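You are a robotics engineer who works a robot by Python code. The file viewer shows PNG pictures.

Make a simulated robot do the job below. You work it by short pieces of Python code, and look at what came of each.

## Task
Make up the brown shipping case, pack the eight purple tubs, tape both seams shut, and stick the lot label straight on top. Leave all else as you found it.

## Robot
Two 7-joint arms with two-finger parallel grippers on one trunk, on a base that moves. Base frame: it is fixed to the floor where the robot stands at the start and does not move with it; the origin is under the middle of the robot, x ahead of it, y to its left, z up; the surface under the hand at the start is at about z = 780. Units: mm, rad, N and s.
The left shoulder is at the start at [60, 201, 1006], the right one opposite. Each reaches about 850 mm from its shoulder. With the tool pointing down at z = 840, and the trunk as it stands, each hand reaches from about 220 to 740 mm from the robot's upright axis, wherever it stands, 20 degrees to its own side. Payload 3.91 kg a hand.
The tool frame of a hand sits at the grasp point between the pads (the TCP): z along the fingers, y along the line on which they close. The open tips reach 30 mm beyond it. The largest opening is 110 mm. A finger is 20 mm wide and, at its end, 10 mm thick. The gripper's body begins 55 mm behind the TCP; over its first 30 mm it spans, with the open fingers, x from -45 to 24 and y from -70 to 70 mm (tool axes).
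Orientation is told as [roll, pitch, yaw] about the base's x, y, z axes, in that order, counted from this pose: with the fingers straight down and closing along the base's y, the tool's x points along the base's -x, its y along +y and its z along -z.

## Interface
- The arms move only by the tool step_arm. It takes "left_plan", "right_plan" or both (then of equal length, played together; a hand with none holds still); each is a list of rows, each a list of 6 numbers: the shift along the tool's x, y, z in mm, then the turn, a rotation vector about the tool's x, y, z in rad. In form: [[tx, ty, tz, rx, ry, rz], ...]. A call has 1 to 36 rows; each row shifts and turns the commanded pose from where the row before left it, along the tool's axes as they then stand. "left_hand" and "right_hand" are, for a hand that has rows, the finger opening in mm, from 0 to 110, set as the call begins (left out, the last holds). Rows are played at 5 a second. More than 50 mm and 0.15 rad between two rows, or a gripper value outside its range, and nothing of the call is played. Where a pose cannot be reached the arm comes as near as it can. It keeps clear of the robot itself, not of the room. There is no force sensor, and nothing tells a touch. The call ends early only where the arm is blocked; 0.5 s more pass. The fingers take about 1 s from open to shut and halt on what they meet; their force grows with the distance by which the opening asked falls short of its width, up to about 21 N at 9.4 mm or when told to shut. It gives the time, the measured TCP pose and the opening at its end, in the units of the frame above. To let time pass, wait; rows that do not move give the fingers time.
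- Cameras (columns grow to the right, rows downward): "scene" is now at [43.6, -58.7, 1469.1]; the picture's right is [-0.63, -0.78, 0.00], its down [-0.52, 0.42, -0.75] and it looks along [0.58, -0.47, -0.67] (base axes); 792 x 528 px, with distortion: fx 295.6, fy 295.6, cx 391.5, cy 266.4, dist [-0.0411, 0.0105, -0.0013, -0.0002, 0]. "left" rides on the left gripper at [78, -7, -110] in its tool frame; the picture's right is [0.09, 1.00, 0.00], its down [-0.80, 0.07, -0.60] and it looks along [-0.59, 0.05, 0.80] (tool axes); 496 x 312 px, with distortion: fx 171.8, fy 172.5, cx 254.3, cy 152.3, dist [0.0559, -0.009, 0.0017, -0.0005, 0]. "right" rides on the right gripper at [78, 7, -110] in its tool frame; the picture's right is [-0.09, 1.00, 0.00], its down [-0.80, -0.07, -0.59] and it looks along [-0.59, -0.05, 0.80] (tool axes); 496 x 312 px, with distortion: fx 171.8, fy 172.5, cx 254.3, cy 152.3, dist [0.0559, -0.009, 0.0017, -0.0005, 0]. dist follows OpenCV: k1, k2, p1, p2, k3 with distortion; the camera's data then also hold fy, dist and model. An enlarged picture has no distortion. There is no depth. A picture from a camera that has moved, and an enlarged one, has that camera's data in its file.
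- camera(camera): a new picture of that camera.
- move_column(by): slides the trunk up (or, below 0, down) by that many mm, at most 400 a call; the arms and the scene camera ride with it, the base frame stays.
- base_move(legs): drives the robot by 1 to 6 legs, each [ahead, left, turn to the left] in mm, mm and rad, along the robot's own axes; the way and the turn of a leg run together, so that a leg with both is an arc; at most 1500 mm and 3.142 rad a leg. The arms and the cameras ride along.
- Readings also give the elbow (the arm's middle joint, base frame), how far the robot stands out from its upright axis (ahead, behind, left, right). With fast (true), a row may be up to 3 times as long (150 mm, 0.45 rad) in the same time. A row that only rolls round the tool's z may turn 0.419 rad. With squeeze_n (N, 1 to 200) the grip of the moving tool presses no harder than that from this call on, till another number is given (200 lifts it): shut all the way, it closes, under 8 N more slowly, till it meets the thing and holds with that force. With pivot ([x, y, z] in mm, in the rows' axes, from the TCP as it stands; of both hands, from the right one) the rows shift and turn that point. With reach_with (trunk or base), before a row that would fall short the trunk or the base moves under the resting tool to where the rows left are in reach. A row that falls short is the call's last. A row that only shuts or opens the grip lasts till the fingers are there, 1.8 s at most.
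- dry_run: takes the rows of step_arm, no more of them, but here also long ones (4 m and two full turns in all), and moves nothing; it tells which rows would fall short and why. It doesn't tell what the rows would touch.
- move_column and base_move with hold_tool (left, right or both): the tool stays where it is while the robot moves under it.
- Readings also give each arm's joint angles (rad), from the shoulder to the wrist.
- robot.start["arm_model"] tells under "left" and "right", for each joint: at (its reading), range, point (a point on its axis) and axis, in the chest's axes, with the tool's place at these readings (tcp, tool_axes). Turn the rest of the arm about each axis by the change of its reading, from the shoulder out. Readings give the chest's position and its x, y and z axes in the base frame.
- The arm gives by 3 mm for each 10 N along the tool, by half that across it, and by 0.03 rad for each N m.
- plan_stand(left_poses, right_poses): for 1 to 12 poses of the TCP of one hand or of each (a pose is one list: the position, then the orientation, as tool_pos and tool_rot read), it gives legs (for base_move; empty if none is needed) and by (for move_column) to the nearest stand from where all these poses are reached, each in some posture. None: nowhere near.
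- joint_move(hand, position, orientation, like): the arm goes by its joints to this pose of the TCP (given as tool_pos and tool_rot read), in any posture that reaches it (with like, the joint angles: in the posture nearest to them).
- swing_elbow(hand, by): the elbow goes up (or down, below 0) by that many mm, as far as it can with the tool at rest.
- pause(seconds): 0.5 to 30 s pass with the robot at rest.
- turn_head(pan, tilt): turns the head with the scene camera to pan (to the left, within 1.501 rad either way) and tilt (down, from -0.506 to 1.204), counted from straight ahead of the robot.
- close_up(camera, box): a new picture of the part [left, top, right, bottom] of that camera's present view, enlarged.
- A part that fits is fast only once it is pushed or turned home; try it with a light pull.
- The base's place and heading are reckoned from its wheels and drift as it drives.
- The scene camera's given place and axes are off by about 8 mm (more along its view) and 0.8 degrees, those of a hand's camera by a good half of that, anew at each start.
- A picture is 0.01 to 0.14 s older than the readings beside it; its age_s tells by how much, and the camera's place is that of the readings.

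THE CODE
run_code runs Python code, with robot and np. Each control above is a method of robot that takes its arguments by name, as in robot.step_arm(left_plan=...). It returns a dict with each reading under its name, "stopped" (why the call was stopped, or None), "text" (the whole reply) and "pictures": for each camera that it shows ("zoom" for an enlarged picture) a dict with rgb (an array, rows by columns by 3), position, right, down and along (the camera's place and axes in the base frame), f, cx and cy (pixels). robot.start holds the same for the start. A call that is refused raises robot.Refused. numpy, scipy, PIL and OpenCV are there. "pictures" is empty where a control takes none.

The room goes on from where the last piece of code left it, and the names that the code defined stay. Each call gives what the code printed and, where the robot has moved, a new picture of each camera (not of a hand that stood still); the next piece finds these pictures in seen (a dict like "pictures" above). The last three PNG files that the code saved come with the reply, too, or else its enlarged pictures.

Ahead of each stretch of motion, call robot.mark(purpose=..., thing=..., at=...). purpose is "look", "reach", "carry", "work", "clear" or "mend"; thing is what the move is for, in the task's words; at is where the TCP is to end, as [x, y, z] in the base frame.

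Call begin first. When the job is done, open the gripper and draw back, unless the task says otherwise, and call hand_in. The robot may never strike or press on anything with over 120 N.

Request:
begin()

```text
The code runs in /workdir/runs/start0.
time_s: 0.0
left_tool_pos: [445.2, -15.9, 1012.8]
left_tool_rot: [0.004, 0.001, 0.001]
left_width: 110.2
left_joint angles: [-0.677, 0.627, -0.084, 1.44, -0.248, 1.288, 0.7]
left_elbow: [216.1, 179.4, 1306.4]
right_tool_pos: [332.3, -393.2, 949.4]
right_tool_rot: [-0.001, 0.001, -0.002]
right_width: 110.3
right_joint angles: [0.398, 0.045, -0.047, 1.958, -0.37, 1.014, -0.265]
right_elbow: [72.0, -323.6, 1321.8]
trunk travel left (down, up): [-450.0, 140.0]
robot x, y, heading: [3.2, 0.6, -0.001]
stands out: [498.0, 287.0, 298.0, 463.0]
chest position: [1.5, -1.5, 1005.9]
chest axes: [[1.0, 0.0, -0.0015], [0.0, 1.0, 0.0009], [0.0015, -0.0009, 1.0]]
head pan, tilt: [-0.675, 0.728]
at 0 s; pictures: scene, right, left
```

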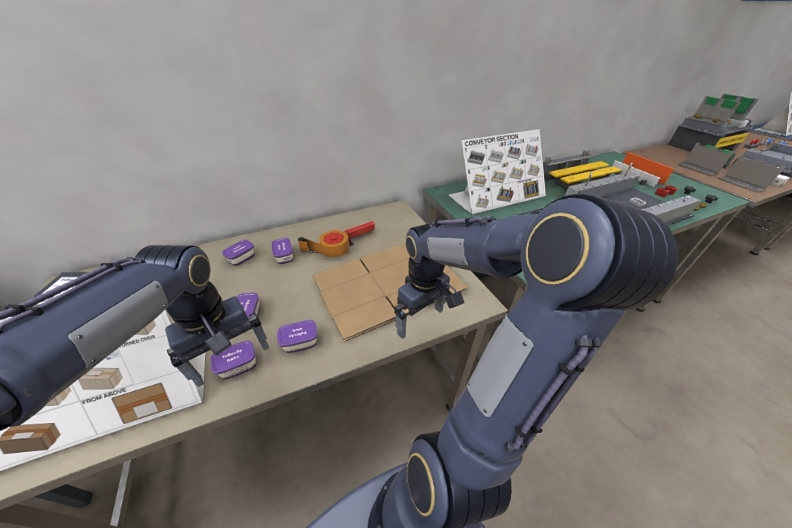

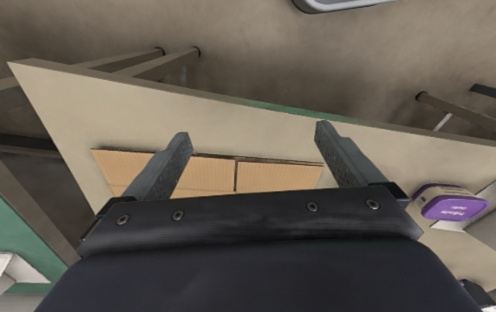

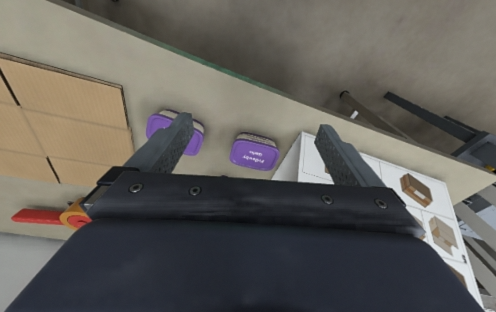

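```python
print(robot.start.keys())
print(robot.start['text'])
print(robot.start['arm_model'])
for k,v in robot.start['pictures'].items():
    print(k,{a:b for a,b in v.items() if a!='rgb'})
r=robot.close_up(camera='scene',box=[200,190,470,370])
r=robot.close_up(camera='scene',box=[0,270,270,480])
```

```text
dict_keys(['stopped', 'text', 'time_s', 'left_tool_pos', 'left_tool_rot', 'left_width', 'left_joint angles', 'left_elbow', 'right_tool_pos', 'right_tool_rot', 'right_width', 'right_joint angles', 'right_elbow', 'trunk travel left (down, up)', 'robot x, y, heading', 'stands out', 'chest position', 'chest axes', 'head pan, tilt', 'pictures', 'arm_model'])
time_s: 0.0
left_tool_pos: [445.2, -15.9, 1012.8]
left_tool_rot: [0.004, 0.001, 0.001]
left_width: 110.2
left_joint angles: [-0.677, 0.627, -0.084, 1.44, -0.248, 1.288, 0.7]
left_elbow: [216.1, 179.4, 1306.4]
right_tool_pos: [332.3, -393.2, 949.4]
right_tool_rot: [-0.001, 0.001, -0.002]
right_width: 110.3
right_joint angles: [0.398, 0.045, -0.047, 1.958, -0.37, 1.014, -0.265]
right_elbow: [72.0, -323.6, 1321.8]
trunk travel left (down, up): [-450.0, 140.0]
robot x, y, heading: [3.2, 0.6, -0.001]
stands out: [498.0, 287.0, 298.0, 463.0]
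chest position: [1.5, -1.5, 1005.9]
chest axes: [[1.0, 0.0, -0.0015], [0.0, 1.0, 0.0009], [0.0015, -0.0009, 1.0]]
head pan, tilt: [-0.675, 0.728]
{'left': {'at': [-0.67771, 0.62692, -0.0843, 1.44025, -0.24696, 1.28718, 0.699], 'range': [[-2.25147, 2.25147], [-1.46608, 2.05949], [-2.56563, 2.56563], [0.03491, 2.6529], [-2.86234, 2.86234], [-2.00713, 2.00713], [-3.00197, 3.00197]], 'point': [[58.8, 147.0, -151.0], [58.5, 202.4, 0.1], [104.7, 195.6, 90.1], [212.6, 179.7, 300.1], [286.0, 118.0, 272.4], [442.1, -13.1, 213.5], [442.2, -13.2, 143.5]], 'axis': [[-0.0014, 0.3438, 0.9391], [0.6274, 0.7315, -0.2669], [-0.4557, 0.067, -0.8876], [0.572, 0.7861, -0.2343], [-0.7355, 0.618, 0.2777], [0.6434, 0.7655, 0.0006], [-0.002, 0.001, 1.0]], 'slides': [False, False, False, False, False, False, False], 'tcp': [442.5, -13.3, 8.5], 'tool_axes': [[-1.0, -0.0001, -0.002], [-0.0001, 1.0, -0.001], [0.002, -0.001, -1.0]]}, 'right': {'at': [0.39776, 0.04573, -0.04625, 1.95826, -0.37071, 1.01369, -0.26599], 'range': [[-2.25147, 2.25147], [-1.46608, 2.05949], [-2.56563, 2.56563], [0.03491, 2.6529], [-2.86234, 2.86234], [-2.00713, 2.00713], [-3.00197, 3.00197]], 'point': [[58.8, -145.4, -150.7], [58.5, -200.5, 0.5], [62.7, -236.8, 95.1], [72.3, -321.6, 315.8], [154.2, -343.9, 263.2], [328.2, -391.3, 151.4], [328.3, -391.4, 81.4]], 'axis': [[0.0014, 0.342, -0.9397], [0.3868, 0.8664, 0.3159], [0.0408, -0.3583, 0.9327], [0.4291, 0.8493, 0.3075], [0.82, -0.2235, -0.5269], [0.2627, 0.9649, -0.0005], [0.0019, -0.001, -1.0]], 'slides': [False, False, False, False, False, False, False], 'tcp': [328.6, -391.5, -53.6], 'tool_axes': [[-1.0, -0.0001, -0.0019], [-0.0001, 1.0, -0.001], [0.0019, -0.001, -1.0]]}}
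scene {'position': array([  43.6,  -58.7, 1469.1]), 'right': array([-6.252e-01, -7.805e-01,  2.000e-04]), 'down': array([-0.5203,  0.4166, -0.7455]), 'along': array([ 0.5817, -0.4661, -0.6666]), 'f': 295.6, 'cx': 391.5, 'cy': 266.4, 'fy': 295.6, 'dist': array([-0.0411,  0.0105, -0.0013, -0.0002,  0.    ]), 'model': 'radial', 'age_s': 0.072}
right {'position': array([ 254.5, -386.9, 1059.1]), 'right': array([8.820e-02, 9.961e-01, 1.000e-04]), 'down': array([ 0.8022, -0.0711,  0.5928]), 'along': array([ 0.5905, -0.0523, -0.8053]), 'f': 171.8, 'cx': 254.3, 'cy': 152.3, 'fy': 172.5, 'dist': array([ 0.0559, -0.009 ,  0.0017, -0.0005,  0.    ]), 'model': 'radial', 'age_s': 0.072}
left {'position': array([ 367. ,  -22.1, 1121.5]), 'right': array([-8.89e-02,  9.96e-01,  8.00e-04]), 'down': array([0.8023, 0.0711, 0.5927]), 'along': array([ 0.5903,  0.0533, -0.8054]), 'f': 171.8, 'cx': 254.3, 'cy': 152.3, 'fy': 172.5, 'dist': array([ 0.0559, -0.009 ,  0.0017, -0.0005,  0.    ]), 'model': 'radial', 'age_s': 0.085}
at 0 s; pictures: 002_zoom.png, 003_zoom.png
```

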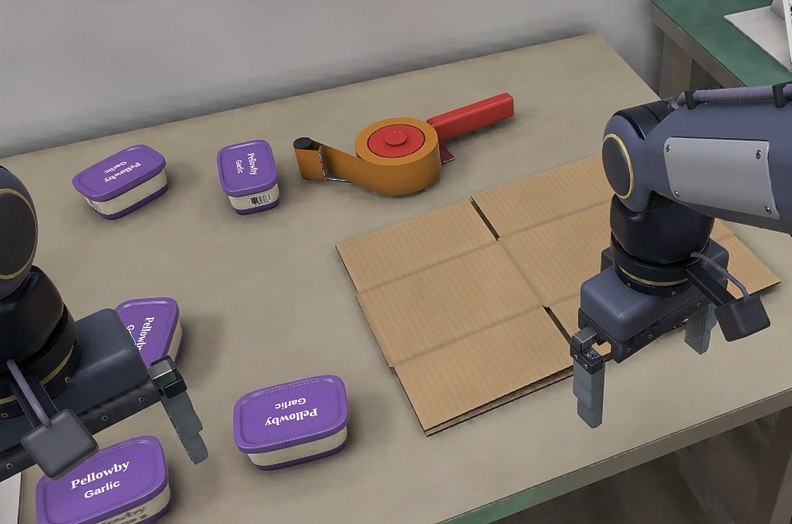

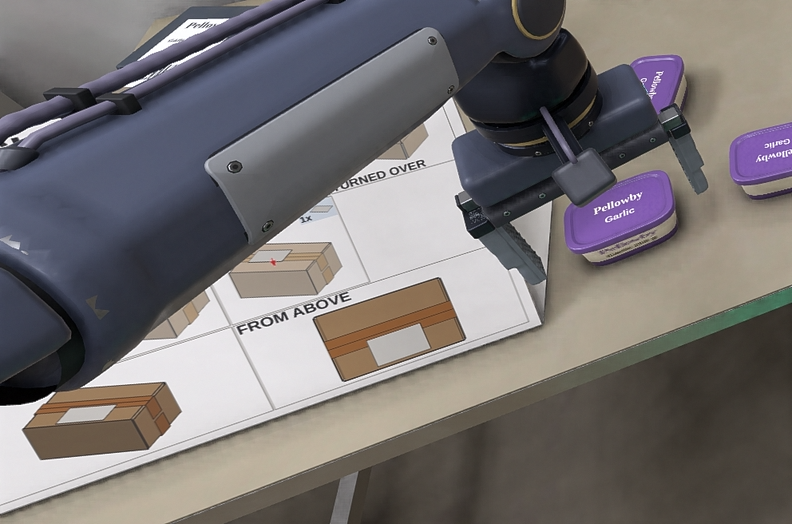

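```python
import numpy as np, cv2
from PIL import Image
from scipy.spatial.transform import Rotation as Rot
np.set_printoptions(precision=2,suppress=True,linewidth=150)
S0=robot.start['pictures']
robot.mark(purpose='look',thing='table, instruction sheet and label',at=[445,-16,1013])
r=robot.turn_head(pan=0.25,tilt=0.75)
print(r['text'])
```

```text
time_s: 1.6
left_tool_pos: [445.5, -16.2, 1013.1]
left_tool_rot: [0.004, 0.001, 0.001]
left_width: 110.2
left_joint angles: [-0.677, 0.628, -0.084, 1.436, -0.246, 1.29, 0.7]
left_elbow: [216.3, 178.0, 1306.2]
right_tool_pos: [332.5, -393.5, 949.5]
right_tool_rot: [0.001, 0.001, -0.002]
right_width: 110.3
right_joint angles: [0.398, 0.047, -0.047, 1.957, -0.37, 1.016, -0.267]
right_elbow: [75.7, -325.9, 1322.8]
trunk travel left (down, up): [-450.0, 140.0]
robot x, y, heading: [3.2, 0.6, -0.001]
stands out: [499.0, 287.0, 298.0, 464.0]
chest position: [1.5, -1.5, 1005.9]
chest axes: [[1.0, 0.0, -0.0015], [0.0, 1.0, 0.0009], [0.0015, -0.0009, 1.0]]
head pan, tilt: [0.248, 0.75]
at 2 s; pictures: scene
```

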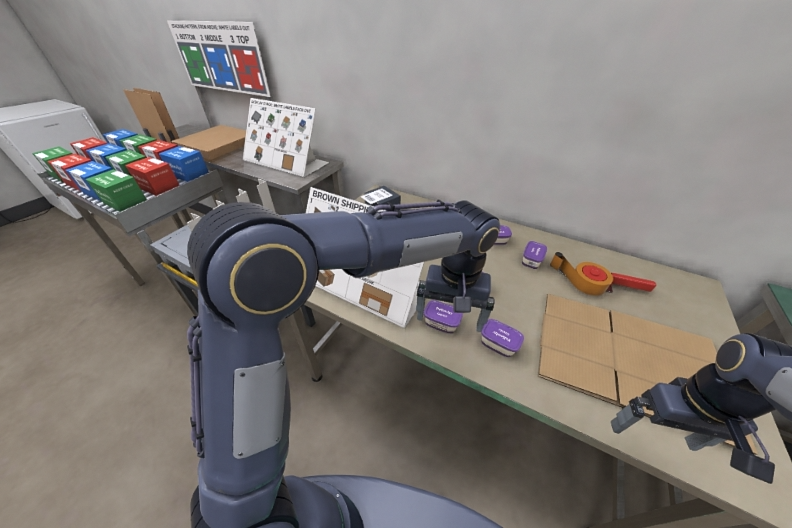

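```python
def Kof(p):
    return np.array([[p['f'],0,p['cx']],[0,p.get('fy',p['f']),p['cy']],[0,0,1.]])
def ray(p,u,v):
    d=p.get('dist',None)
    if d is None: d=np.zeros(5)
    xy=cv2.undistortPointsIter(np.array([[[u,v]]],float),Kof(p),np.array(d,float),None,None,(cv2.TERM_CRITERIA_COUNT|cv2.TERM_CRITERIA_EPS,50,1e-9))[0,0]
    w=np.array(p['right'])*xy[0]+np.array(p['down'])*xy[1]+np.array(p['along'])
    return np.array(p['position'],float),w/np.linalg.norm(w)
def bp(p,u,v,z=780):
    o,w=ray(p,u,v); t=(z-o[2])/w[2]; return o+t*w
def proj(p,P):
    P=np.atleast_2d(np.array(P,float))-np.array(p['position'])
    c=np.stack([P@np.array(p['right']),P@np.array(p['down']),P@np.array(p['along'])],1)
    d=p.get('dist',None)
    if d is None: d=np.zeros(5)
    uv,_=cv2.projectPoints(c,np.zeros(3),np.zeros(3),Kof(p),np.array(d,float))
    return uv[:,0]
def tri(obs):
    A=np.zeros((3,3));b=np.zeros(3)
    rs=[ray(*o) for o in obs]
    for o,w in rs:
        M=np.eye(3)-np.outer(w,w);A+=M;b+=M@o
    X=np.linalg.solve(A,b)
    return X,[np.linalg.norm(np.cross(X-o,w)) for o,w in rs]
p=S0['scene']
for n,uv in dict(tfr=(508,315),tbr=(403,202),tfl=(0,500),tbl=(200,245),c1=(314,274),c2=(345,340),c3=(466,287),c4=(404,243),t1=(297,335),t2=(234,360),t3=(248,304),t4=(238,252),t5=(282,250),roll=(333,243),hand=(374,226),nose=(303,246),sheet=(205,402)).items():
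    print(n,bp(p,*uv))
S1=seen['scene']
print({a:b for a,b in S1.items() if a!='rgb'})
r=robot.close_up(camera='scene',box=[280,170,520,350])
```

```text
tfr [ 258.97 -675.24  780.  ]
tbr [ 960.81 -861.82  780.  ]
tfl [588.1  452.81 780.  ]
tbl [1203.87  -39.51  780.  ]
c1 [ 779.57 -309.98  780.  ]
c2 [ 488.11 -251.45  780.  ]
c3 [ 414.86 -666.82  780.  ]
c4 [ 720.08 -662.18  780.  ]
t1 [ 585.4  -154.98  780.  ]
t2 [615.32   9.94 780.  ]
t3 [785.53 -85.57 780.  ]
t4 [1065.97 -142.88  780.  ]
t5 [ 973.2 -277.6  780. ]
roll [ 890.65 -449.32  780.  ]
hand [ 885.45 -640.58  780.  ]
nose [ 945.97 -350.44  780.  ]
sheet [545.24  99.61 780.  ]
{'position': array([  59.9,   20.9, 1467.1]), 'right': array([ 0.25, -0.97, -0.  ]), 'down': array([-0.66, -0.17, -0.73]), 'along': array([ 0.71,  0.18, -0.68]), 'f': 295.6, 'cx': 391.5, 'cy': 266.4, 'fy': 295.6, 'dist': array([-0.04,  0.01, -0.  , -0.  ,  0.  ]), 'model': 'radial', 'age_s': 0.091}
at 2 s; pictures: 006_zoom.png
```

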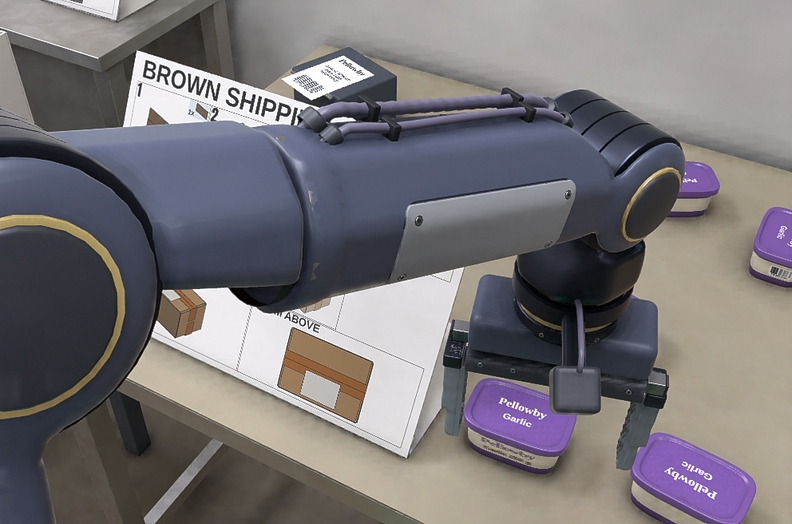

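```python
R0=np.diag([-1.,1,-1])
def rpy2R(rpy): return Rot.from_euler('xyz',rpy).as_matrix()@R0
def R2rpy(R): return Rot.from_matrix(R@R0).as_euler('xyz')
ST={}
def upd(r):
    for k,v in r.items():
        if k not in('pictures','text'): ST[k]=v
    return r
upd(robot.start); upd(r if 'left_tool_pos' in r else {})
def meas(h): return np.array(ST[h+'_tool_pos'],float),rpy2R(ST[h+'_tool_rot'])
CMD={h:meas(h) for h in('left','right')}
def sync(h=None):
    for k in([h] if h else ['left','right']): CMD[k]=meas(k)
def interp(p0,Ra,p1,Rb,n):
    rv=Rot.from_matrix(Ra.T@Rb).as_rotvec()
    return [(p0+(p1-p0)*i/n,Ra@Rot.from_rotvec(rv*i/n).as_matrix()) for i in range(1,n+1)]
def nsteps(p0,Ra,p1,Rb,v=45,w=0.14):
    return max(1,int(np.ceil(max(np.linalg.norm(p1-p0)/v,Rot.from_matrix(Ra.T@Rb).magnitude()/w)-1e-9)))
def path(h,wps,v=45,w=0.14,start=None):
    p,R=start or CMD[h]; out=[]
    for wp in wps:
        q=np.array(wp[0],float); Q=R if wp[1] is None else wp[1]
        vv=wp[2] if len(wp)>2 else v
        out+=interp(p,R,q,Q,nsteps(p,R,q,Q,vv,w)); p,R=q,Q
    return out
def torows(start,poses):
    p,R=start; rows=[]
    for q,Q in poses:
        rows.append([float(x) for x in np.r_[R.T@(q-p),Rot.from_matrix(R.T@Q).as_rotvec()]]); p,R=q,Q
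    return rows
def show(r,hs=('left','right')):
    for h in hs:
        p,R=meas(h)
        print(h,'pos',p,'rpy',np.round(ST[h+'_tool_rot'],3).tolist(),'w',ST[h+'_width'],'| err',p-CMD[h][0],round(Rot.from_matrix(R.T@CMD[h][1]).magnitude(),3),'q',ST[h+'_joint angles'],'elb',ST[h+'_elbow'])
    print('t',ST['time_s'],'stopped',r.get('stopped'))
def play(L=None,R=None,lw=None,rw=None,quiet=False,**kw):
    P={'left':L,'right':R}; W={'left':lw,'right':rw}
    n=max(len(x) for x in P.values() if x)
    for h in P:
        if P[h]: P[h]=list(P[h])+[P[h][-1]]*(n-len(P[h]))
        elif W[h] is not None: P[h]=[CMD[h]]*n
    for i in range(0,n,36):
        a={}
        for h in P:
            if P[h]:
                a[h+'_plan']=torows(CMD[h],P[h][i:i+36])
                if W[h] is not None and i==0: a[h+'_hand']=float(W[h])
        r=upd(robot.step_arm(**a,**kw))
        for h in P:
            if P[h]: CMD[h]=P[h][i:i+36][-1]
        if r['stopped']:
            print('STOPPED',r['text']); break
    if not quiet: show(r,[h for h in P if P[h]])
    return r
def dry(h,poses,start=None):
    r=robot.dry_run(**{h+'_plan':torows(start or CMD[h],poses)}); print(r['text']); return r
P=path('left',[([330,200,1010],rpy2R([0,0,0.1])),([290,380,1000],rpy2R([0,0,0.3]))])
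dry('left',P)
robot.mark(purpose='look',thing='instruction sheet for the case',at=[290,380,1000])
r=play(L=P)
```

```text
every row is in reach
left pos [ 292.   381.6 1000.2] rpy [-0.003, 0.004, 0.302] w 110.2 | err [2.  1.6 0.2] 0.005 q [-0.199, -0.168, -0.532, 1.988, -0.443, 1.215, 0.108] elb [5.2, 324.7, 1315.9]
t 4.4 stopped None
at 4 s; pictures: scene, left
```

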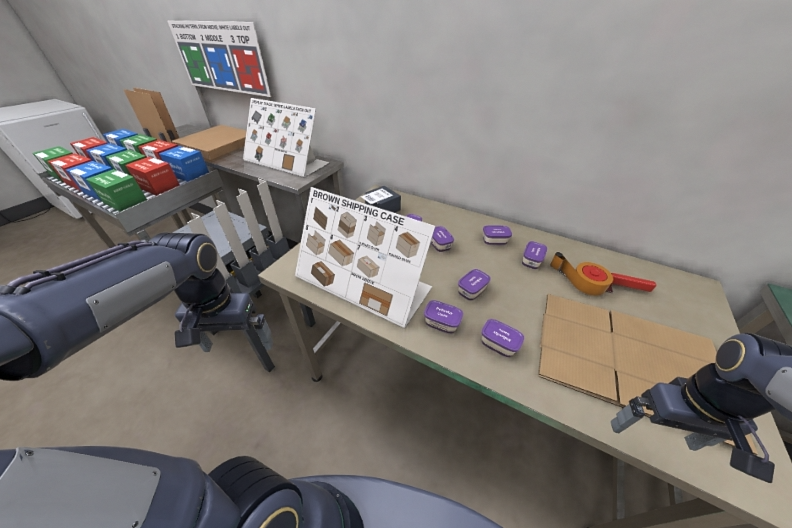

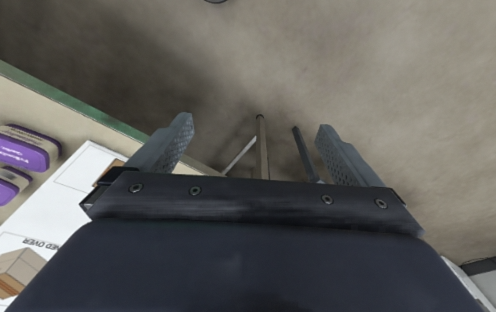

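```python
S2=seen['scene']
z1=robot.close_up(camera='scene',box=[270,175,480,335])
z2=robot.close_up(camera='scene',box=[298,190,400,262])
z3=robot.close_up(camera='scene',box=[335,205,437,277])
```

```text
at 4 s; pictures: 010_zoom.png, 011_zoom.png, 012_zoom.png
```

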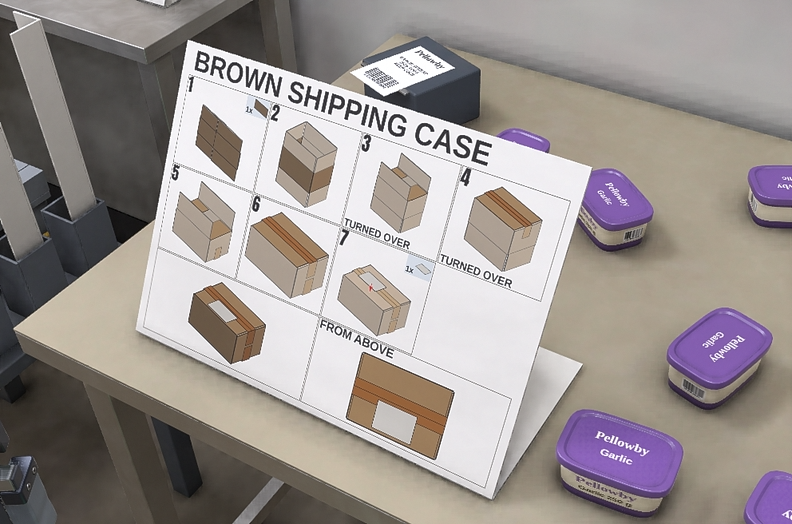

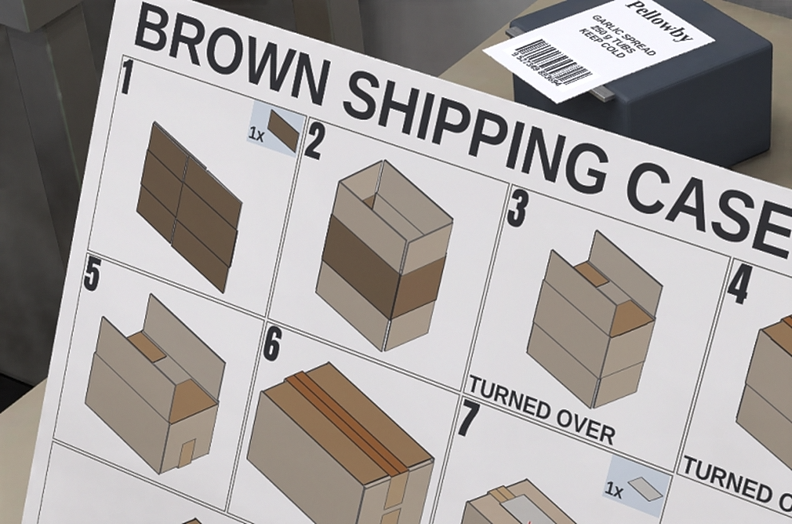

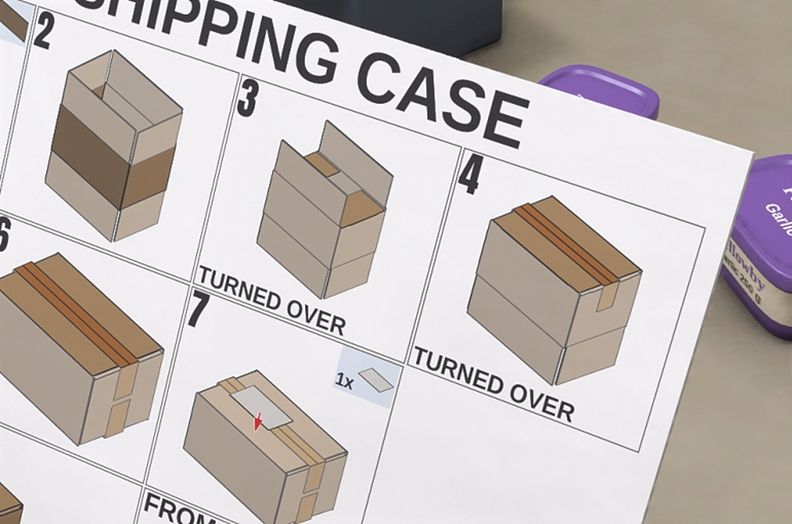

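```python
z4=robot.close_up(camera='scene',box=[295,240,415,325])
z5=robot.close_up(camera='scene',box=[345,175,465,255])
z6=robot.close_up(camera='scene',box=[540,230,670,315])
```

```text
at 4 s; pictures: 013_zoom.png, 014_zoom.png, 015_zoom.png
```

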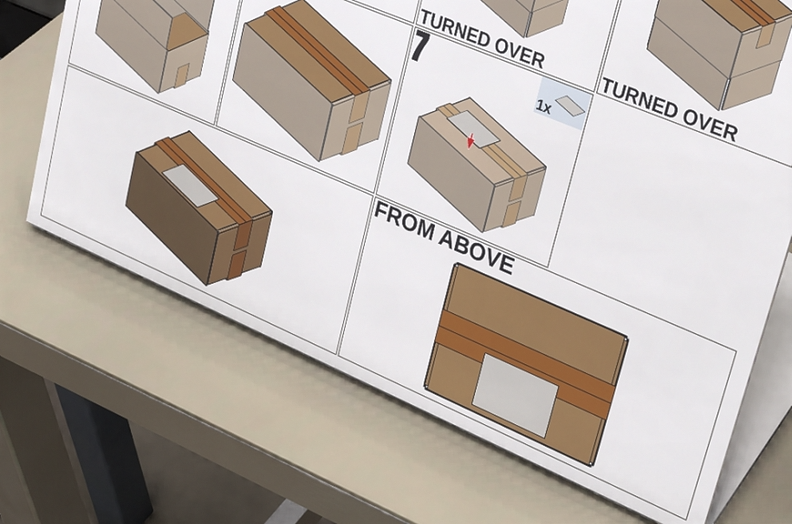

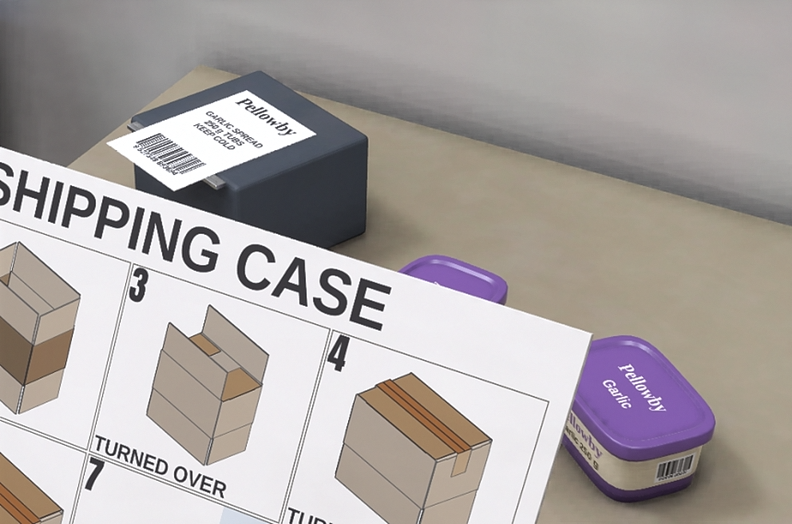

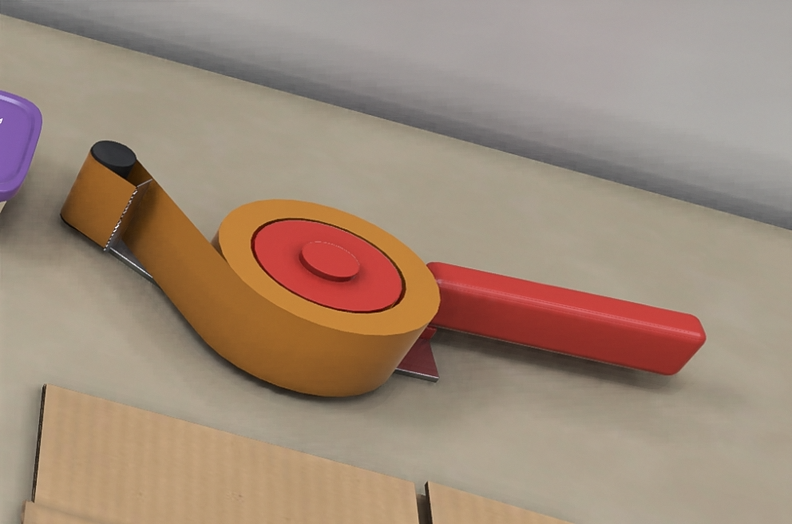

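```python
z7=robot.close_up(camera='scene',box=[520,280,760,440])
z8=robot.close_up(camera='scene',box=[410,260,545,365])
print({a:b for a,b in z7['pictures']['zoom'].items() if a!='rgb'})
def ortho(p,x0,x1,y0,y1,z=780,s=1.0,ang=0):
    # top view: picture up = +u (ahead), picture left = +v
    us=np.arange(x1,x0,-1/s); vs=np.arange(y1,y0,-1/s)
    U,V=np.meshgrid(us,vs,indexing='ij')
    c,sn=np.cos(ang),np.sin(ang)
    P=np.stack([c*U-sn*V,sn*U+c*V,np.full(U.shape,z)],-1).reshape(-1,3)
    Q=P-np.array(p['position']); d=Q@np.array(p['along'])
    x=Q@np.array(p['right'])/d; y=Q@np.array(p['down'])/d
    k=p.get('dist',None)
    if k is not None:
        r2=x*x+y*y; rad=1+k[0]*r2+k[1]*r2*r2+k[4]*r2**3
        x,y=x*rad+2*k[2]*x*y+k[3]*(r2+2*x*x), y*rad+k[2]*(r2+2*y*y)+2*k[3]*x*y
    u=(p['f']*x+p['cx']); v=(p.get('fy',p['f'])*y+p['cy']); u[d<=0]=-10
    return cv2.remap(np.ascontiguousarray(p['rgb']),u.reshape(U.shape).astype('f4'),v.reshape(U.shape).astype('f4'),cv2.INTER_CUBIC)
def grid(im,x0,x1,y0,y1,s,step=100):
    im=im.copy()
    for x in range(int(np.ceil(x0/step))*step,int(x1)+1,step):
        r=int((x1-x)*s); cv2.line(im,(0,r),(im.shape[1],r),(0,255,255),1); cv2.putText(im,str(x),(2,r-2),0,0.4,(255,255,0),1)
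    for y in range(int(np.ceil(y0/step))*step,int(y1)+1,step):
        c=int((y1-y)*s); cv2.line(im,(c,0),(c,im.shape[0]),(0,255,255),1); cv2.putText(im,str(y),(c+2,12),0,0.4,(255,255,0),1)
    return im
a=ortho(S2,300,1400,-800,1000,s=0.6,ang=-0.284)
Image.fromarray(grid(a,300,1400,-800,1000,0.6)).save('o1.png')
a=ortho(S0['scene'],300,1400,-800,1000,s=0.6,ang=-0.284)
Image.fromarray(grid(a,300,1400,-800,1000,0.6)).save('o2.png')
Image.fromarray(z7['pictures']['zoom']['rgb']).save('o3.png')
```

```text
{'position': array([  58.9,   22.2, 1467.1]), 'right': array([ 0.25, -0.97, -0.  ]), 'down': array([-0.66, -0.17, -0.73]), 'along': array([ 0.71,  0.18, -0.68]), 'f': 916.8, 'cx': -401.8, 'cy': -41.9, 'age_s': 0.079}
at 4 s; pictures: o1.png, o2.png, o3.png
```

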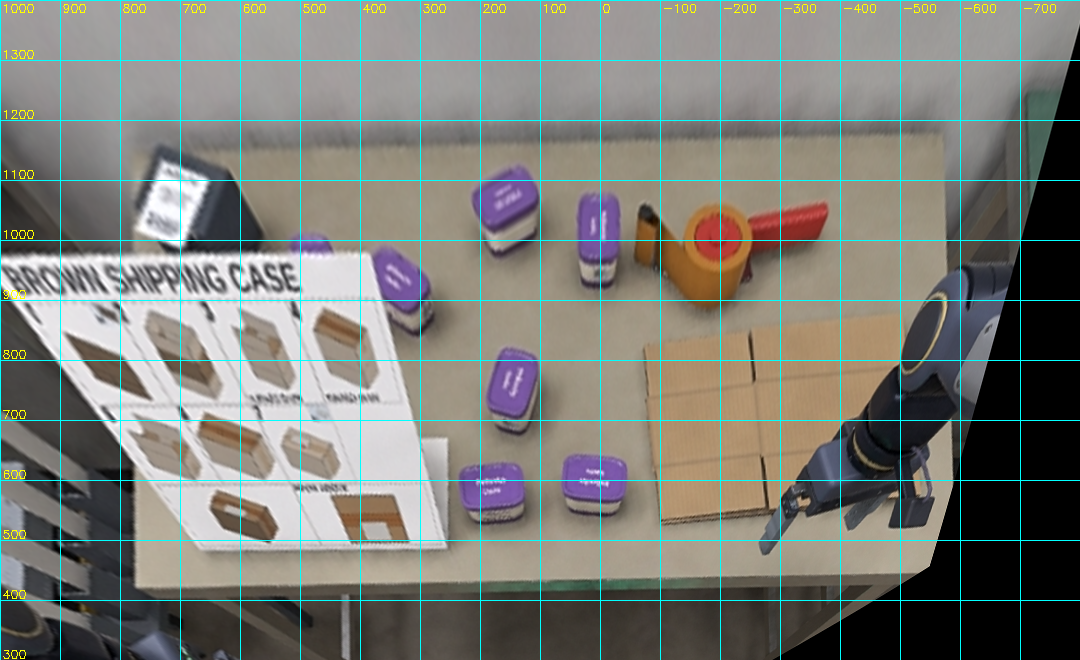

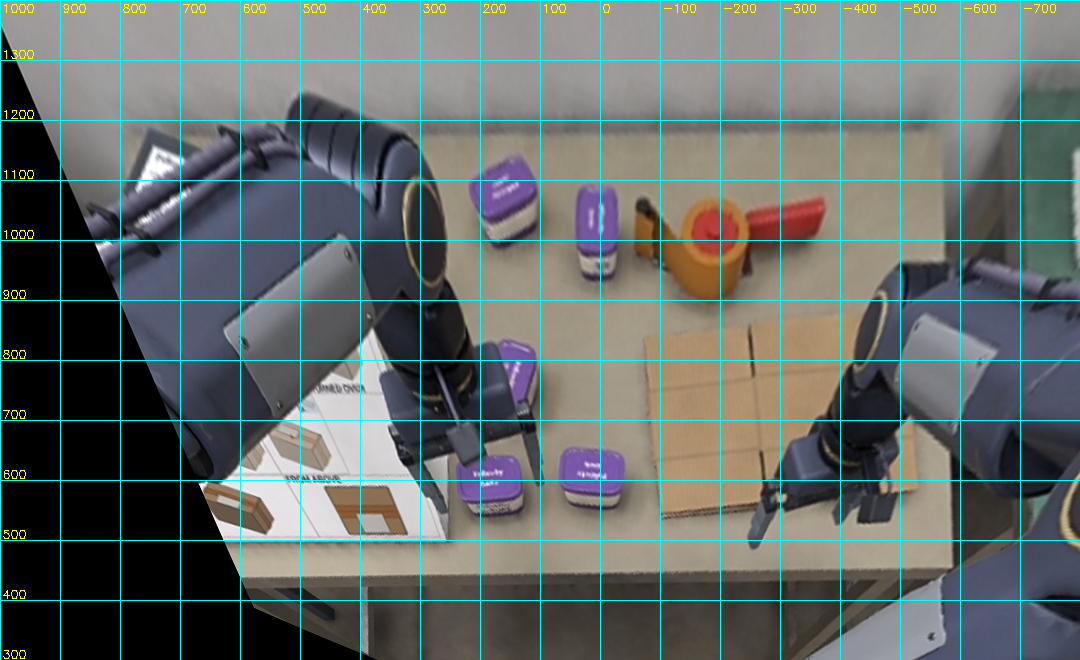

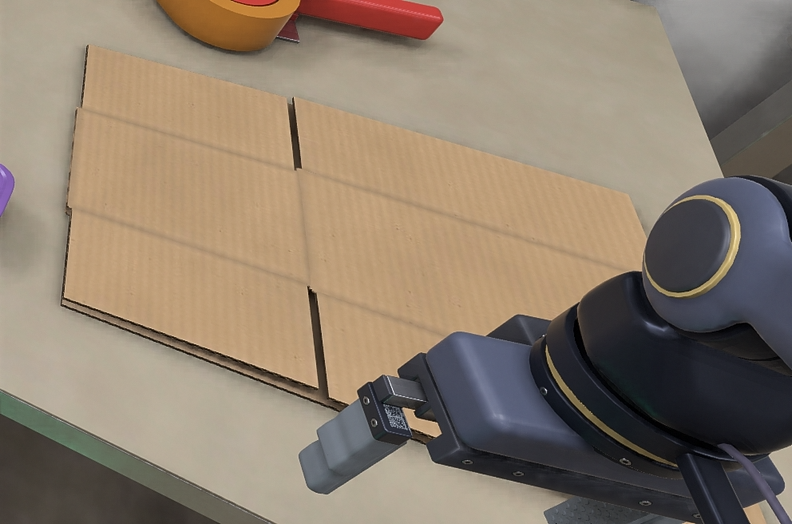

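```python
za=robot.close_up(camera='right',box=[170,120,340,230])
zb=robot.close_up(camera='scene',box=[530,345,630,410])
zc=robot.close_up(camera='scene',box=[535,285,625,345])
```

```text
at 4 s; pictures: 018_zoom.png, 019_zoom.png, 020_zoom.png
```

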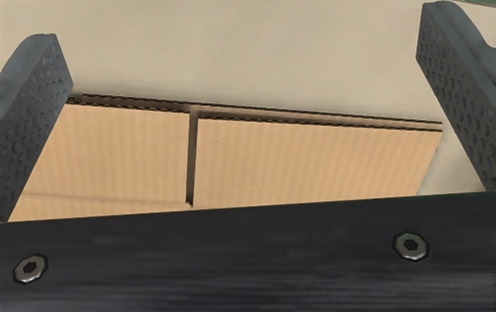

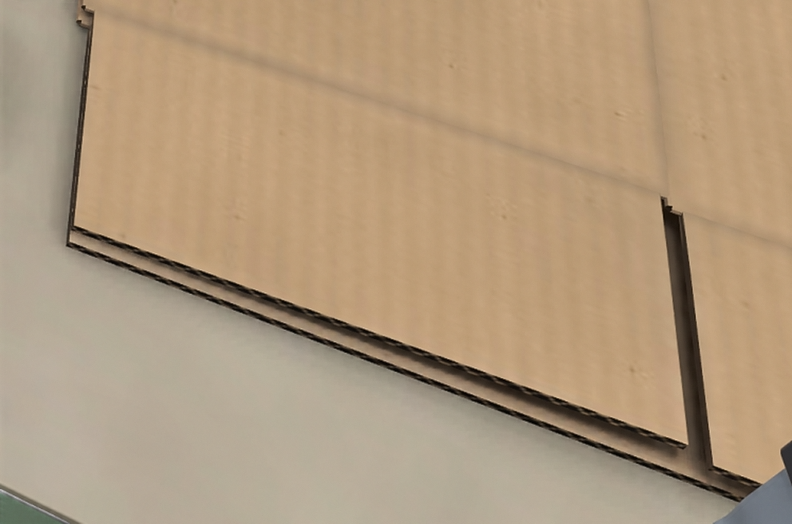

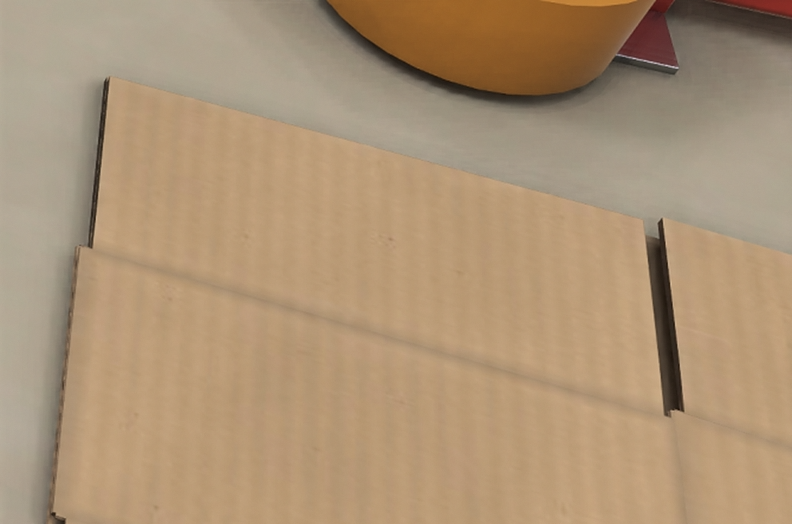

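```python
def toolpts(h,w=None):
    p,R=meas(h); w=ST[h+'_width'] if w is None else w
    pts=[]
    for s in(1,-1):
        for (x,y) in[(-10,0),(10,0),(10,10),(-10,10)]:
            pts.append([x,s*(w/2+y),30])
    return p+np.array(pts)@R.T
def zoom(cam,box):
    return robot.close_up(camera=cam,box=[float(b) for b in box])['pictures']['zoom']
def overlay(p,pts,fn,lines=None,col=(255,0,0),scale=1):
    im=np.ascontiguousarray(p['rgb']).copy()
    if scale!=1: im=cv2.resize(im,None,fx=scale,fy=scale,interpolation=cv2.INTER_CUBIC)
    uv=(proj(p,pts)+0.5)*scale-0.5
    for u,v in uv: cv2.circle(im,(int(round(u*16)),int(round(v*16))),32,col,-1,cv2.LINE_AA,4)
    for a,b in(lines or []): cv2.line(im,tuple(int(round(x*16)) for x in uv[a]),tuple(int(round(x*16)) for x in uv[b]),col,1,cv2.LINE_AA,4)
    Image.fromarray(im).save(fn); return uv
gR=zoom('scene',[600,380,792,508]); print(overlay(gR,toolpts('right'),'g1.png'))
gL=zoom('scene',[160,275,292,363]); print(overlay(gL,toolpts('left'),'g2.png'))
tz=zoom('scene',[410,280,542,368]); Image.fromarray(tz['rgb']).save('g3.png')
```

```text
[[115.11 161.94]
 [130.4  209.67]
 [104.83 203.4 ]
 [ 90.31 156.01]
 [400.81 230.27]
 [425.26 282.04]
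 [453.22 288.9 ]
 [427.86 236.74]]
[[341.13 377.53]
 [317.49 429.99]
 [286.41 431.48]
 [310.86 378.95]
 [672.17 362.  ]
 [657.3  413.68]
 [687.9  412.21]
 [701.98 360.6 ]]
at 4 s; pictures: g1.png, g2.png, g3.png
```

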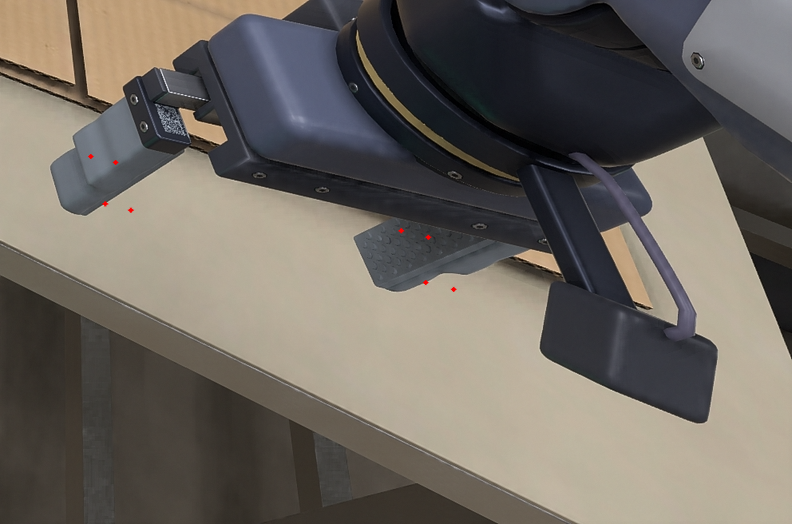

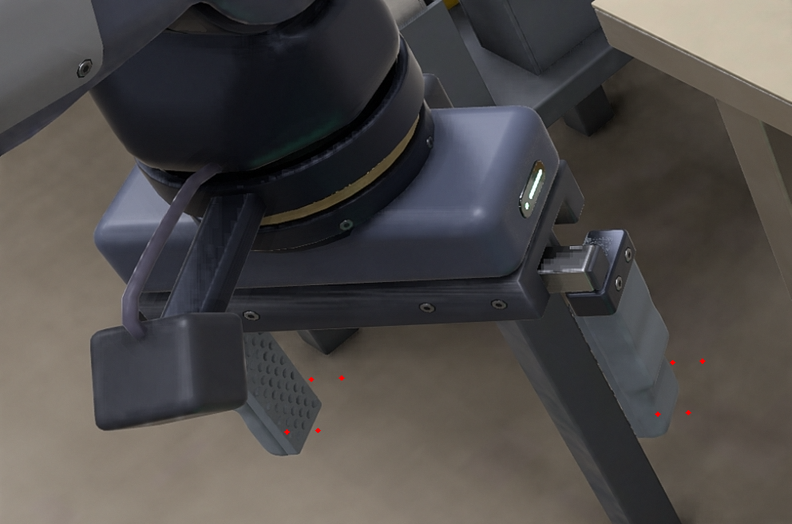

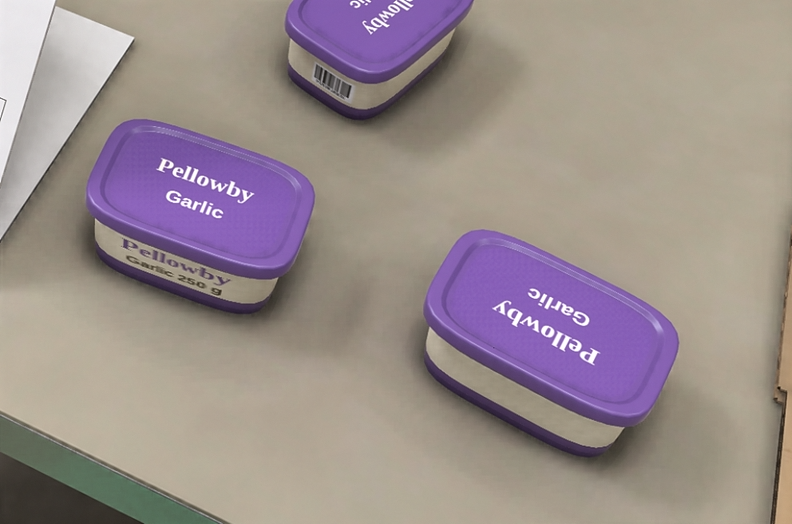

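```python
POSE1={h:meas(h) for h in('left','right')}
hl1=zoom('left',[110,95,270,215]); hl2=zoom('left',[260,100,420,220])
hr1=zoom('right',[100,110,260,230]); hr2=zoom('right',[255,100,415,220])
def up2(p,s=2): return cv2.resize(np.ascontiguousarray(p['rgb']),None,fx=s,fy=s,interpolation=cv2.INTER_CUBIC)
print(hl1['rgb'].shape)
Image.fromarray(np.hstack([up2(hl1),up2(hl2)])).save('g1.png')
Image.fromarray(np.hstack([up2(hr1),up2(hr2)])).save('g2.png')
```

```text
(312, 496, 3)
at 4 s; pictures: g1.png, g2.png
```

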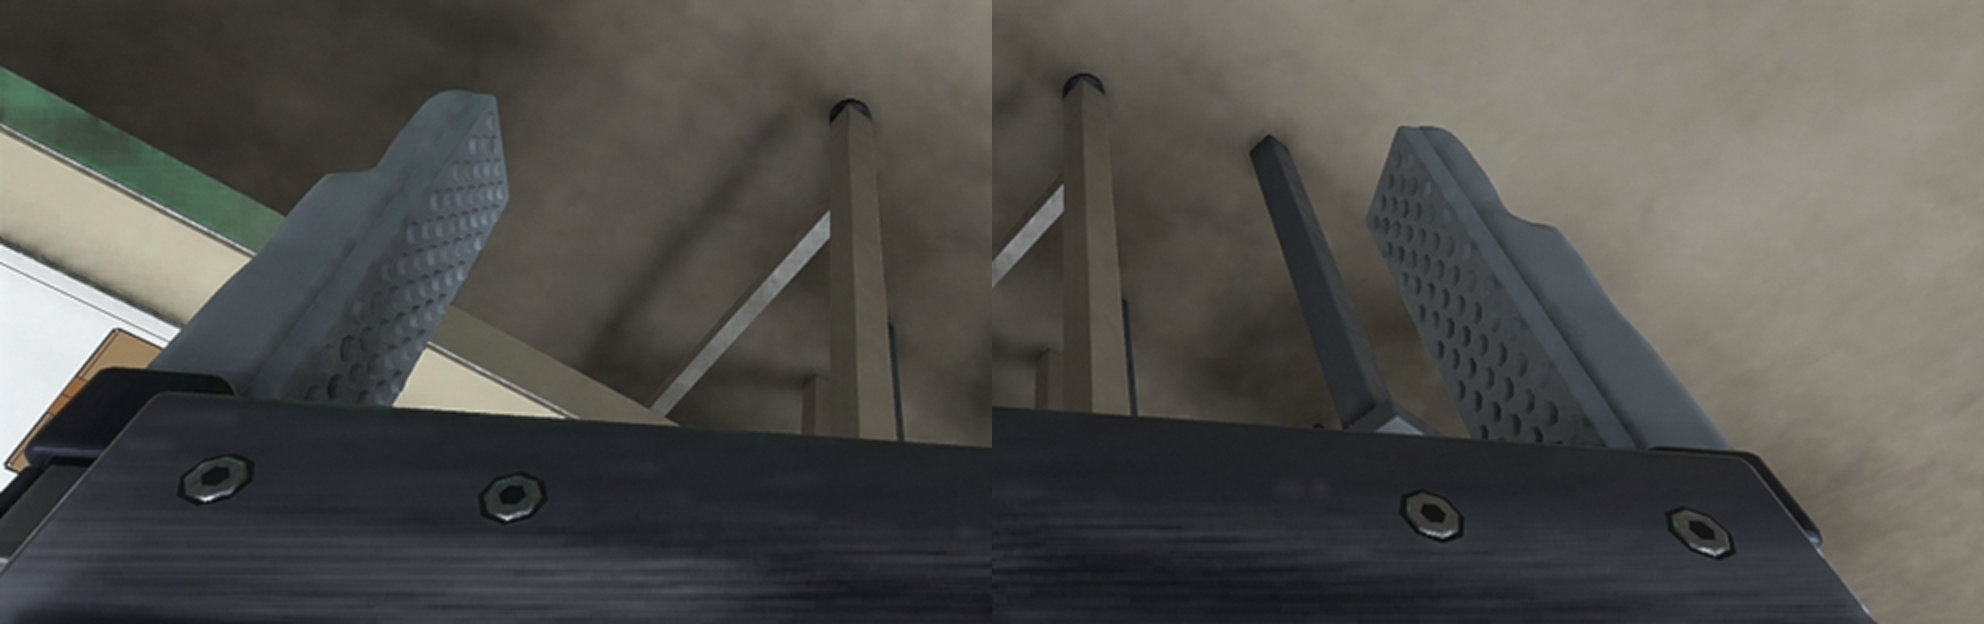

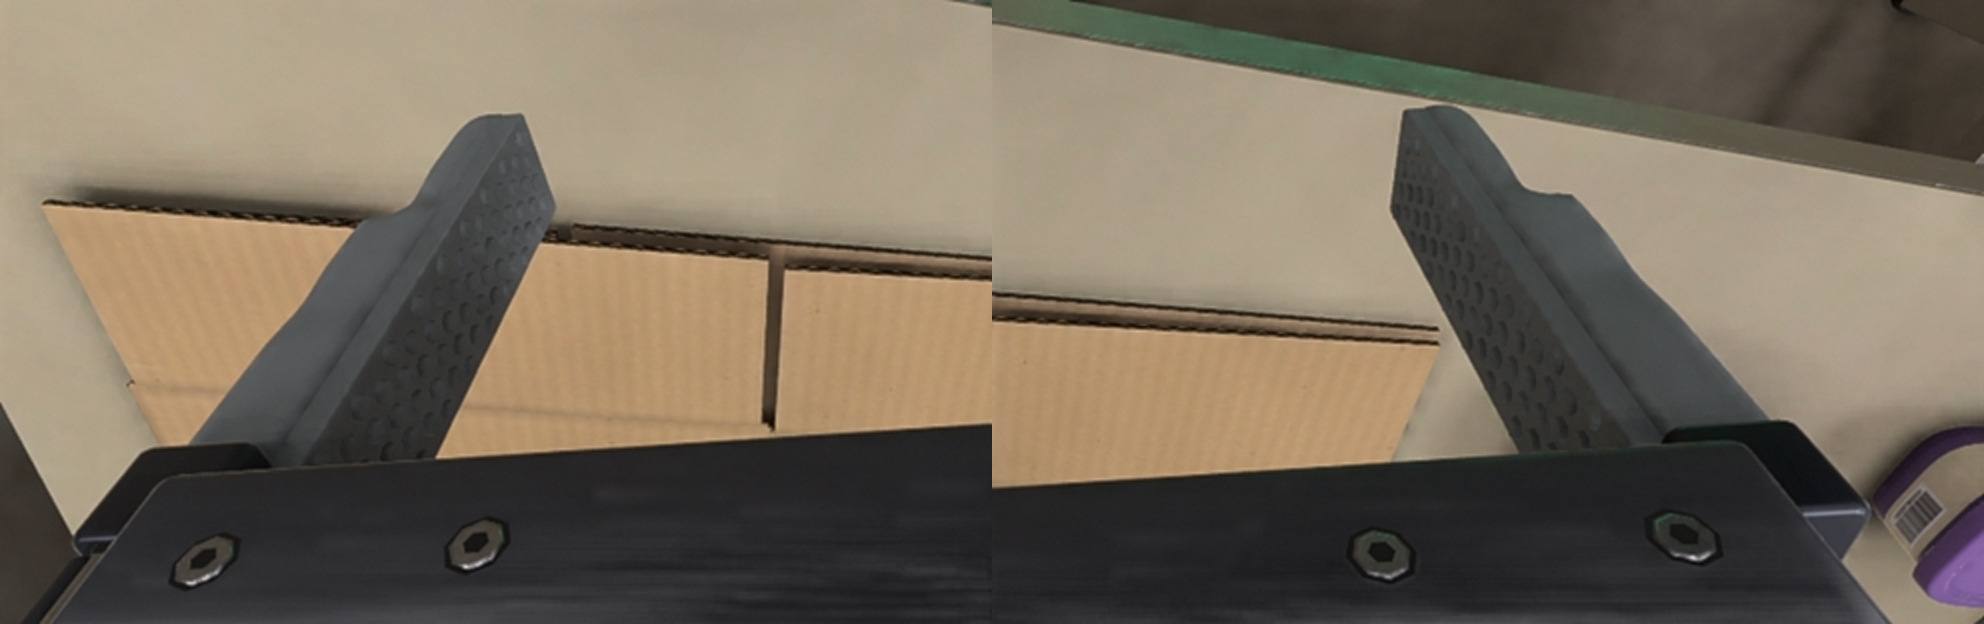

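```python
import os,json
print(sorted(os.listdir('.')))
im=Image.open('002_zoom.png'); print(im.info)
```

```text
['.link', '.mark', '.new', '.shown', 'g1.png', 'g2.png', 'g3.png', 'now.json', 'o1.png', 'o2.png', 'o3.png', 'pics', 'printed.txt']
Traceback (most recent call last):
  File "code11", line 4, in <module>
    im=Image.open('002_zoom.png'); print(im.info)
FileNotFoundError: [Errno 2] No such file or directory: '002_zoom.png'
at 4 s; pictures: none, as the robot has not moved
```

```python
print(sorted(os.listdir('pics')))
im=Image.open('pics/002_zoom.png'); print(im.info)
```

```text
['000_left.json', '000_left.png', '000_right.json', '000_right.png', '000_scene.json', '000_scene.png', '001_left.json', '001_left.png', '001_right.json', '001_right.png', '001_scene.json', '001_scene.png', '002_zoom.json', '002_zoom.png', '003_zoom.json', '003_zoom.png', '005_left.json', '005_left.png', '005_right.json', '005_right.png', '005_scene.json', '005_scene.png', '006_zoom.json', '006_zoom.png', '009_left.json', '009_left.png', '009_right.json', '009_right.png', '009_scene.json', '009_scene.png', '010_zoom.json', '010_zoom.png', '011_zoom.json', '011_zoom.png', '012_zoom.json', '012_zoom.png', '013_zoom.json', '013_zoom.png', '014_zoom.json', '014_zoom.png', '015_zoom.json', '015_zoom.png', '016_zoom.json', '016_zoom.png', '017_zoom.json', '017_zoom.png', '018_zoom.json', '018_zoom.png', '019_zoom.json', '019_zoom.png', '020_zoom.json', '020_zoom.png', '021_zoom.json', '021_zoom.png', '022_zoom.json', '022_zoom.png', '023_zoom.json', '023_zoom.png', '024_zoom.json', '024_zoom.png', '025_zoom.json', '025_zoom.png', '026_zoom.json', '026_zoom.png', '027_zoom.json', '027_zoom.png']
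{}
at 4 s; pictures: none, as the robot has not moved
```

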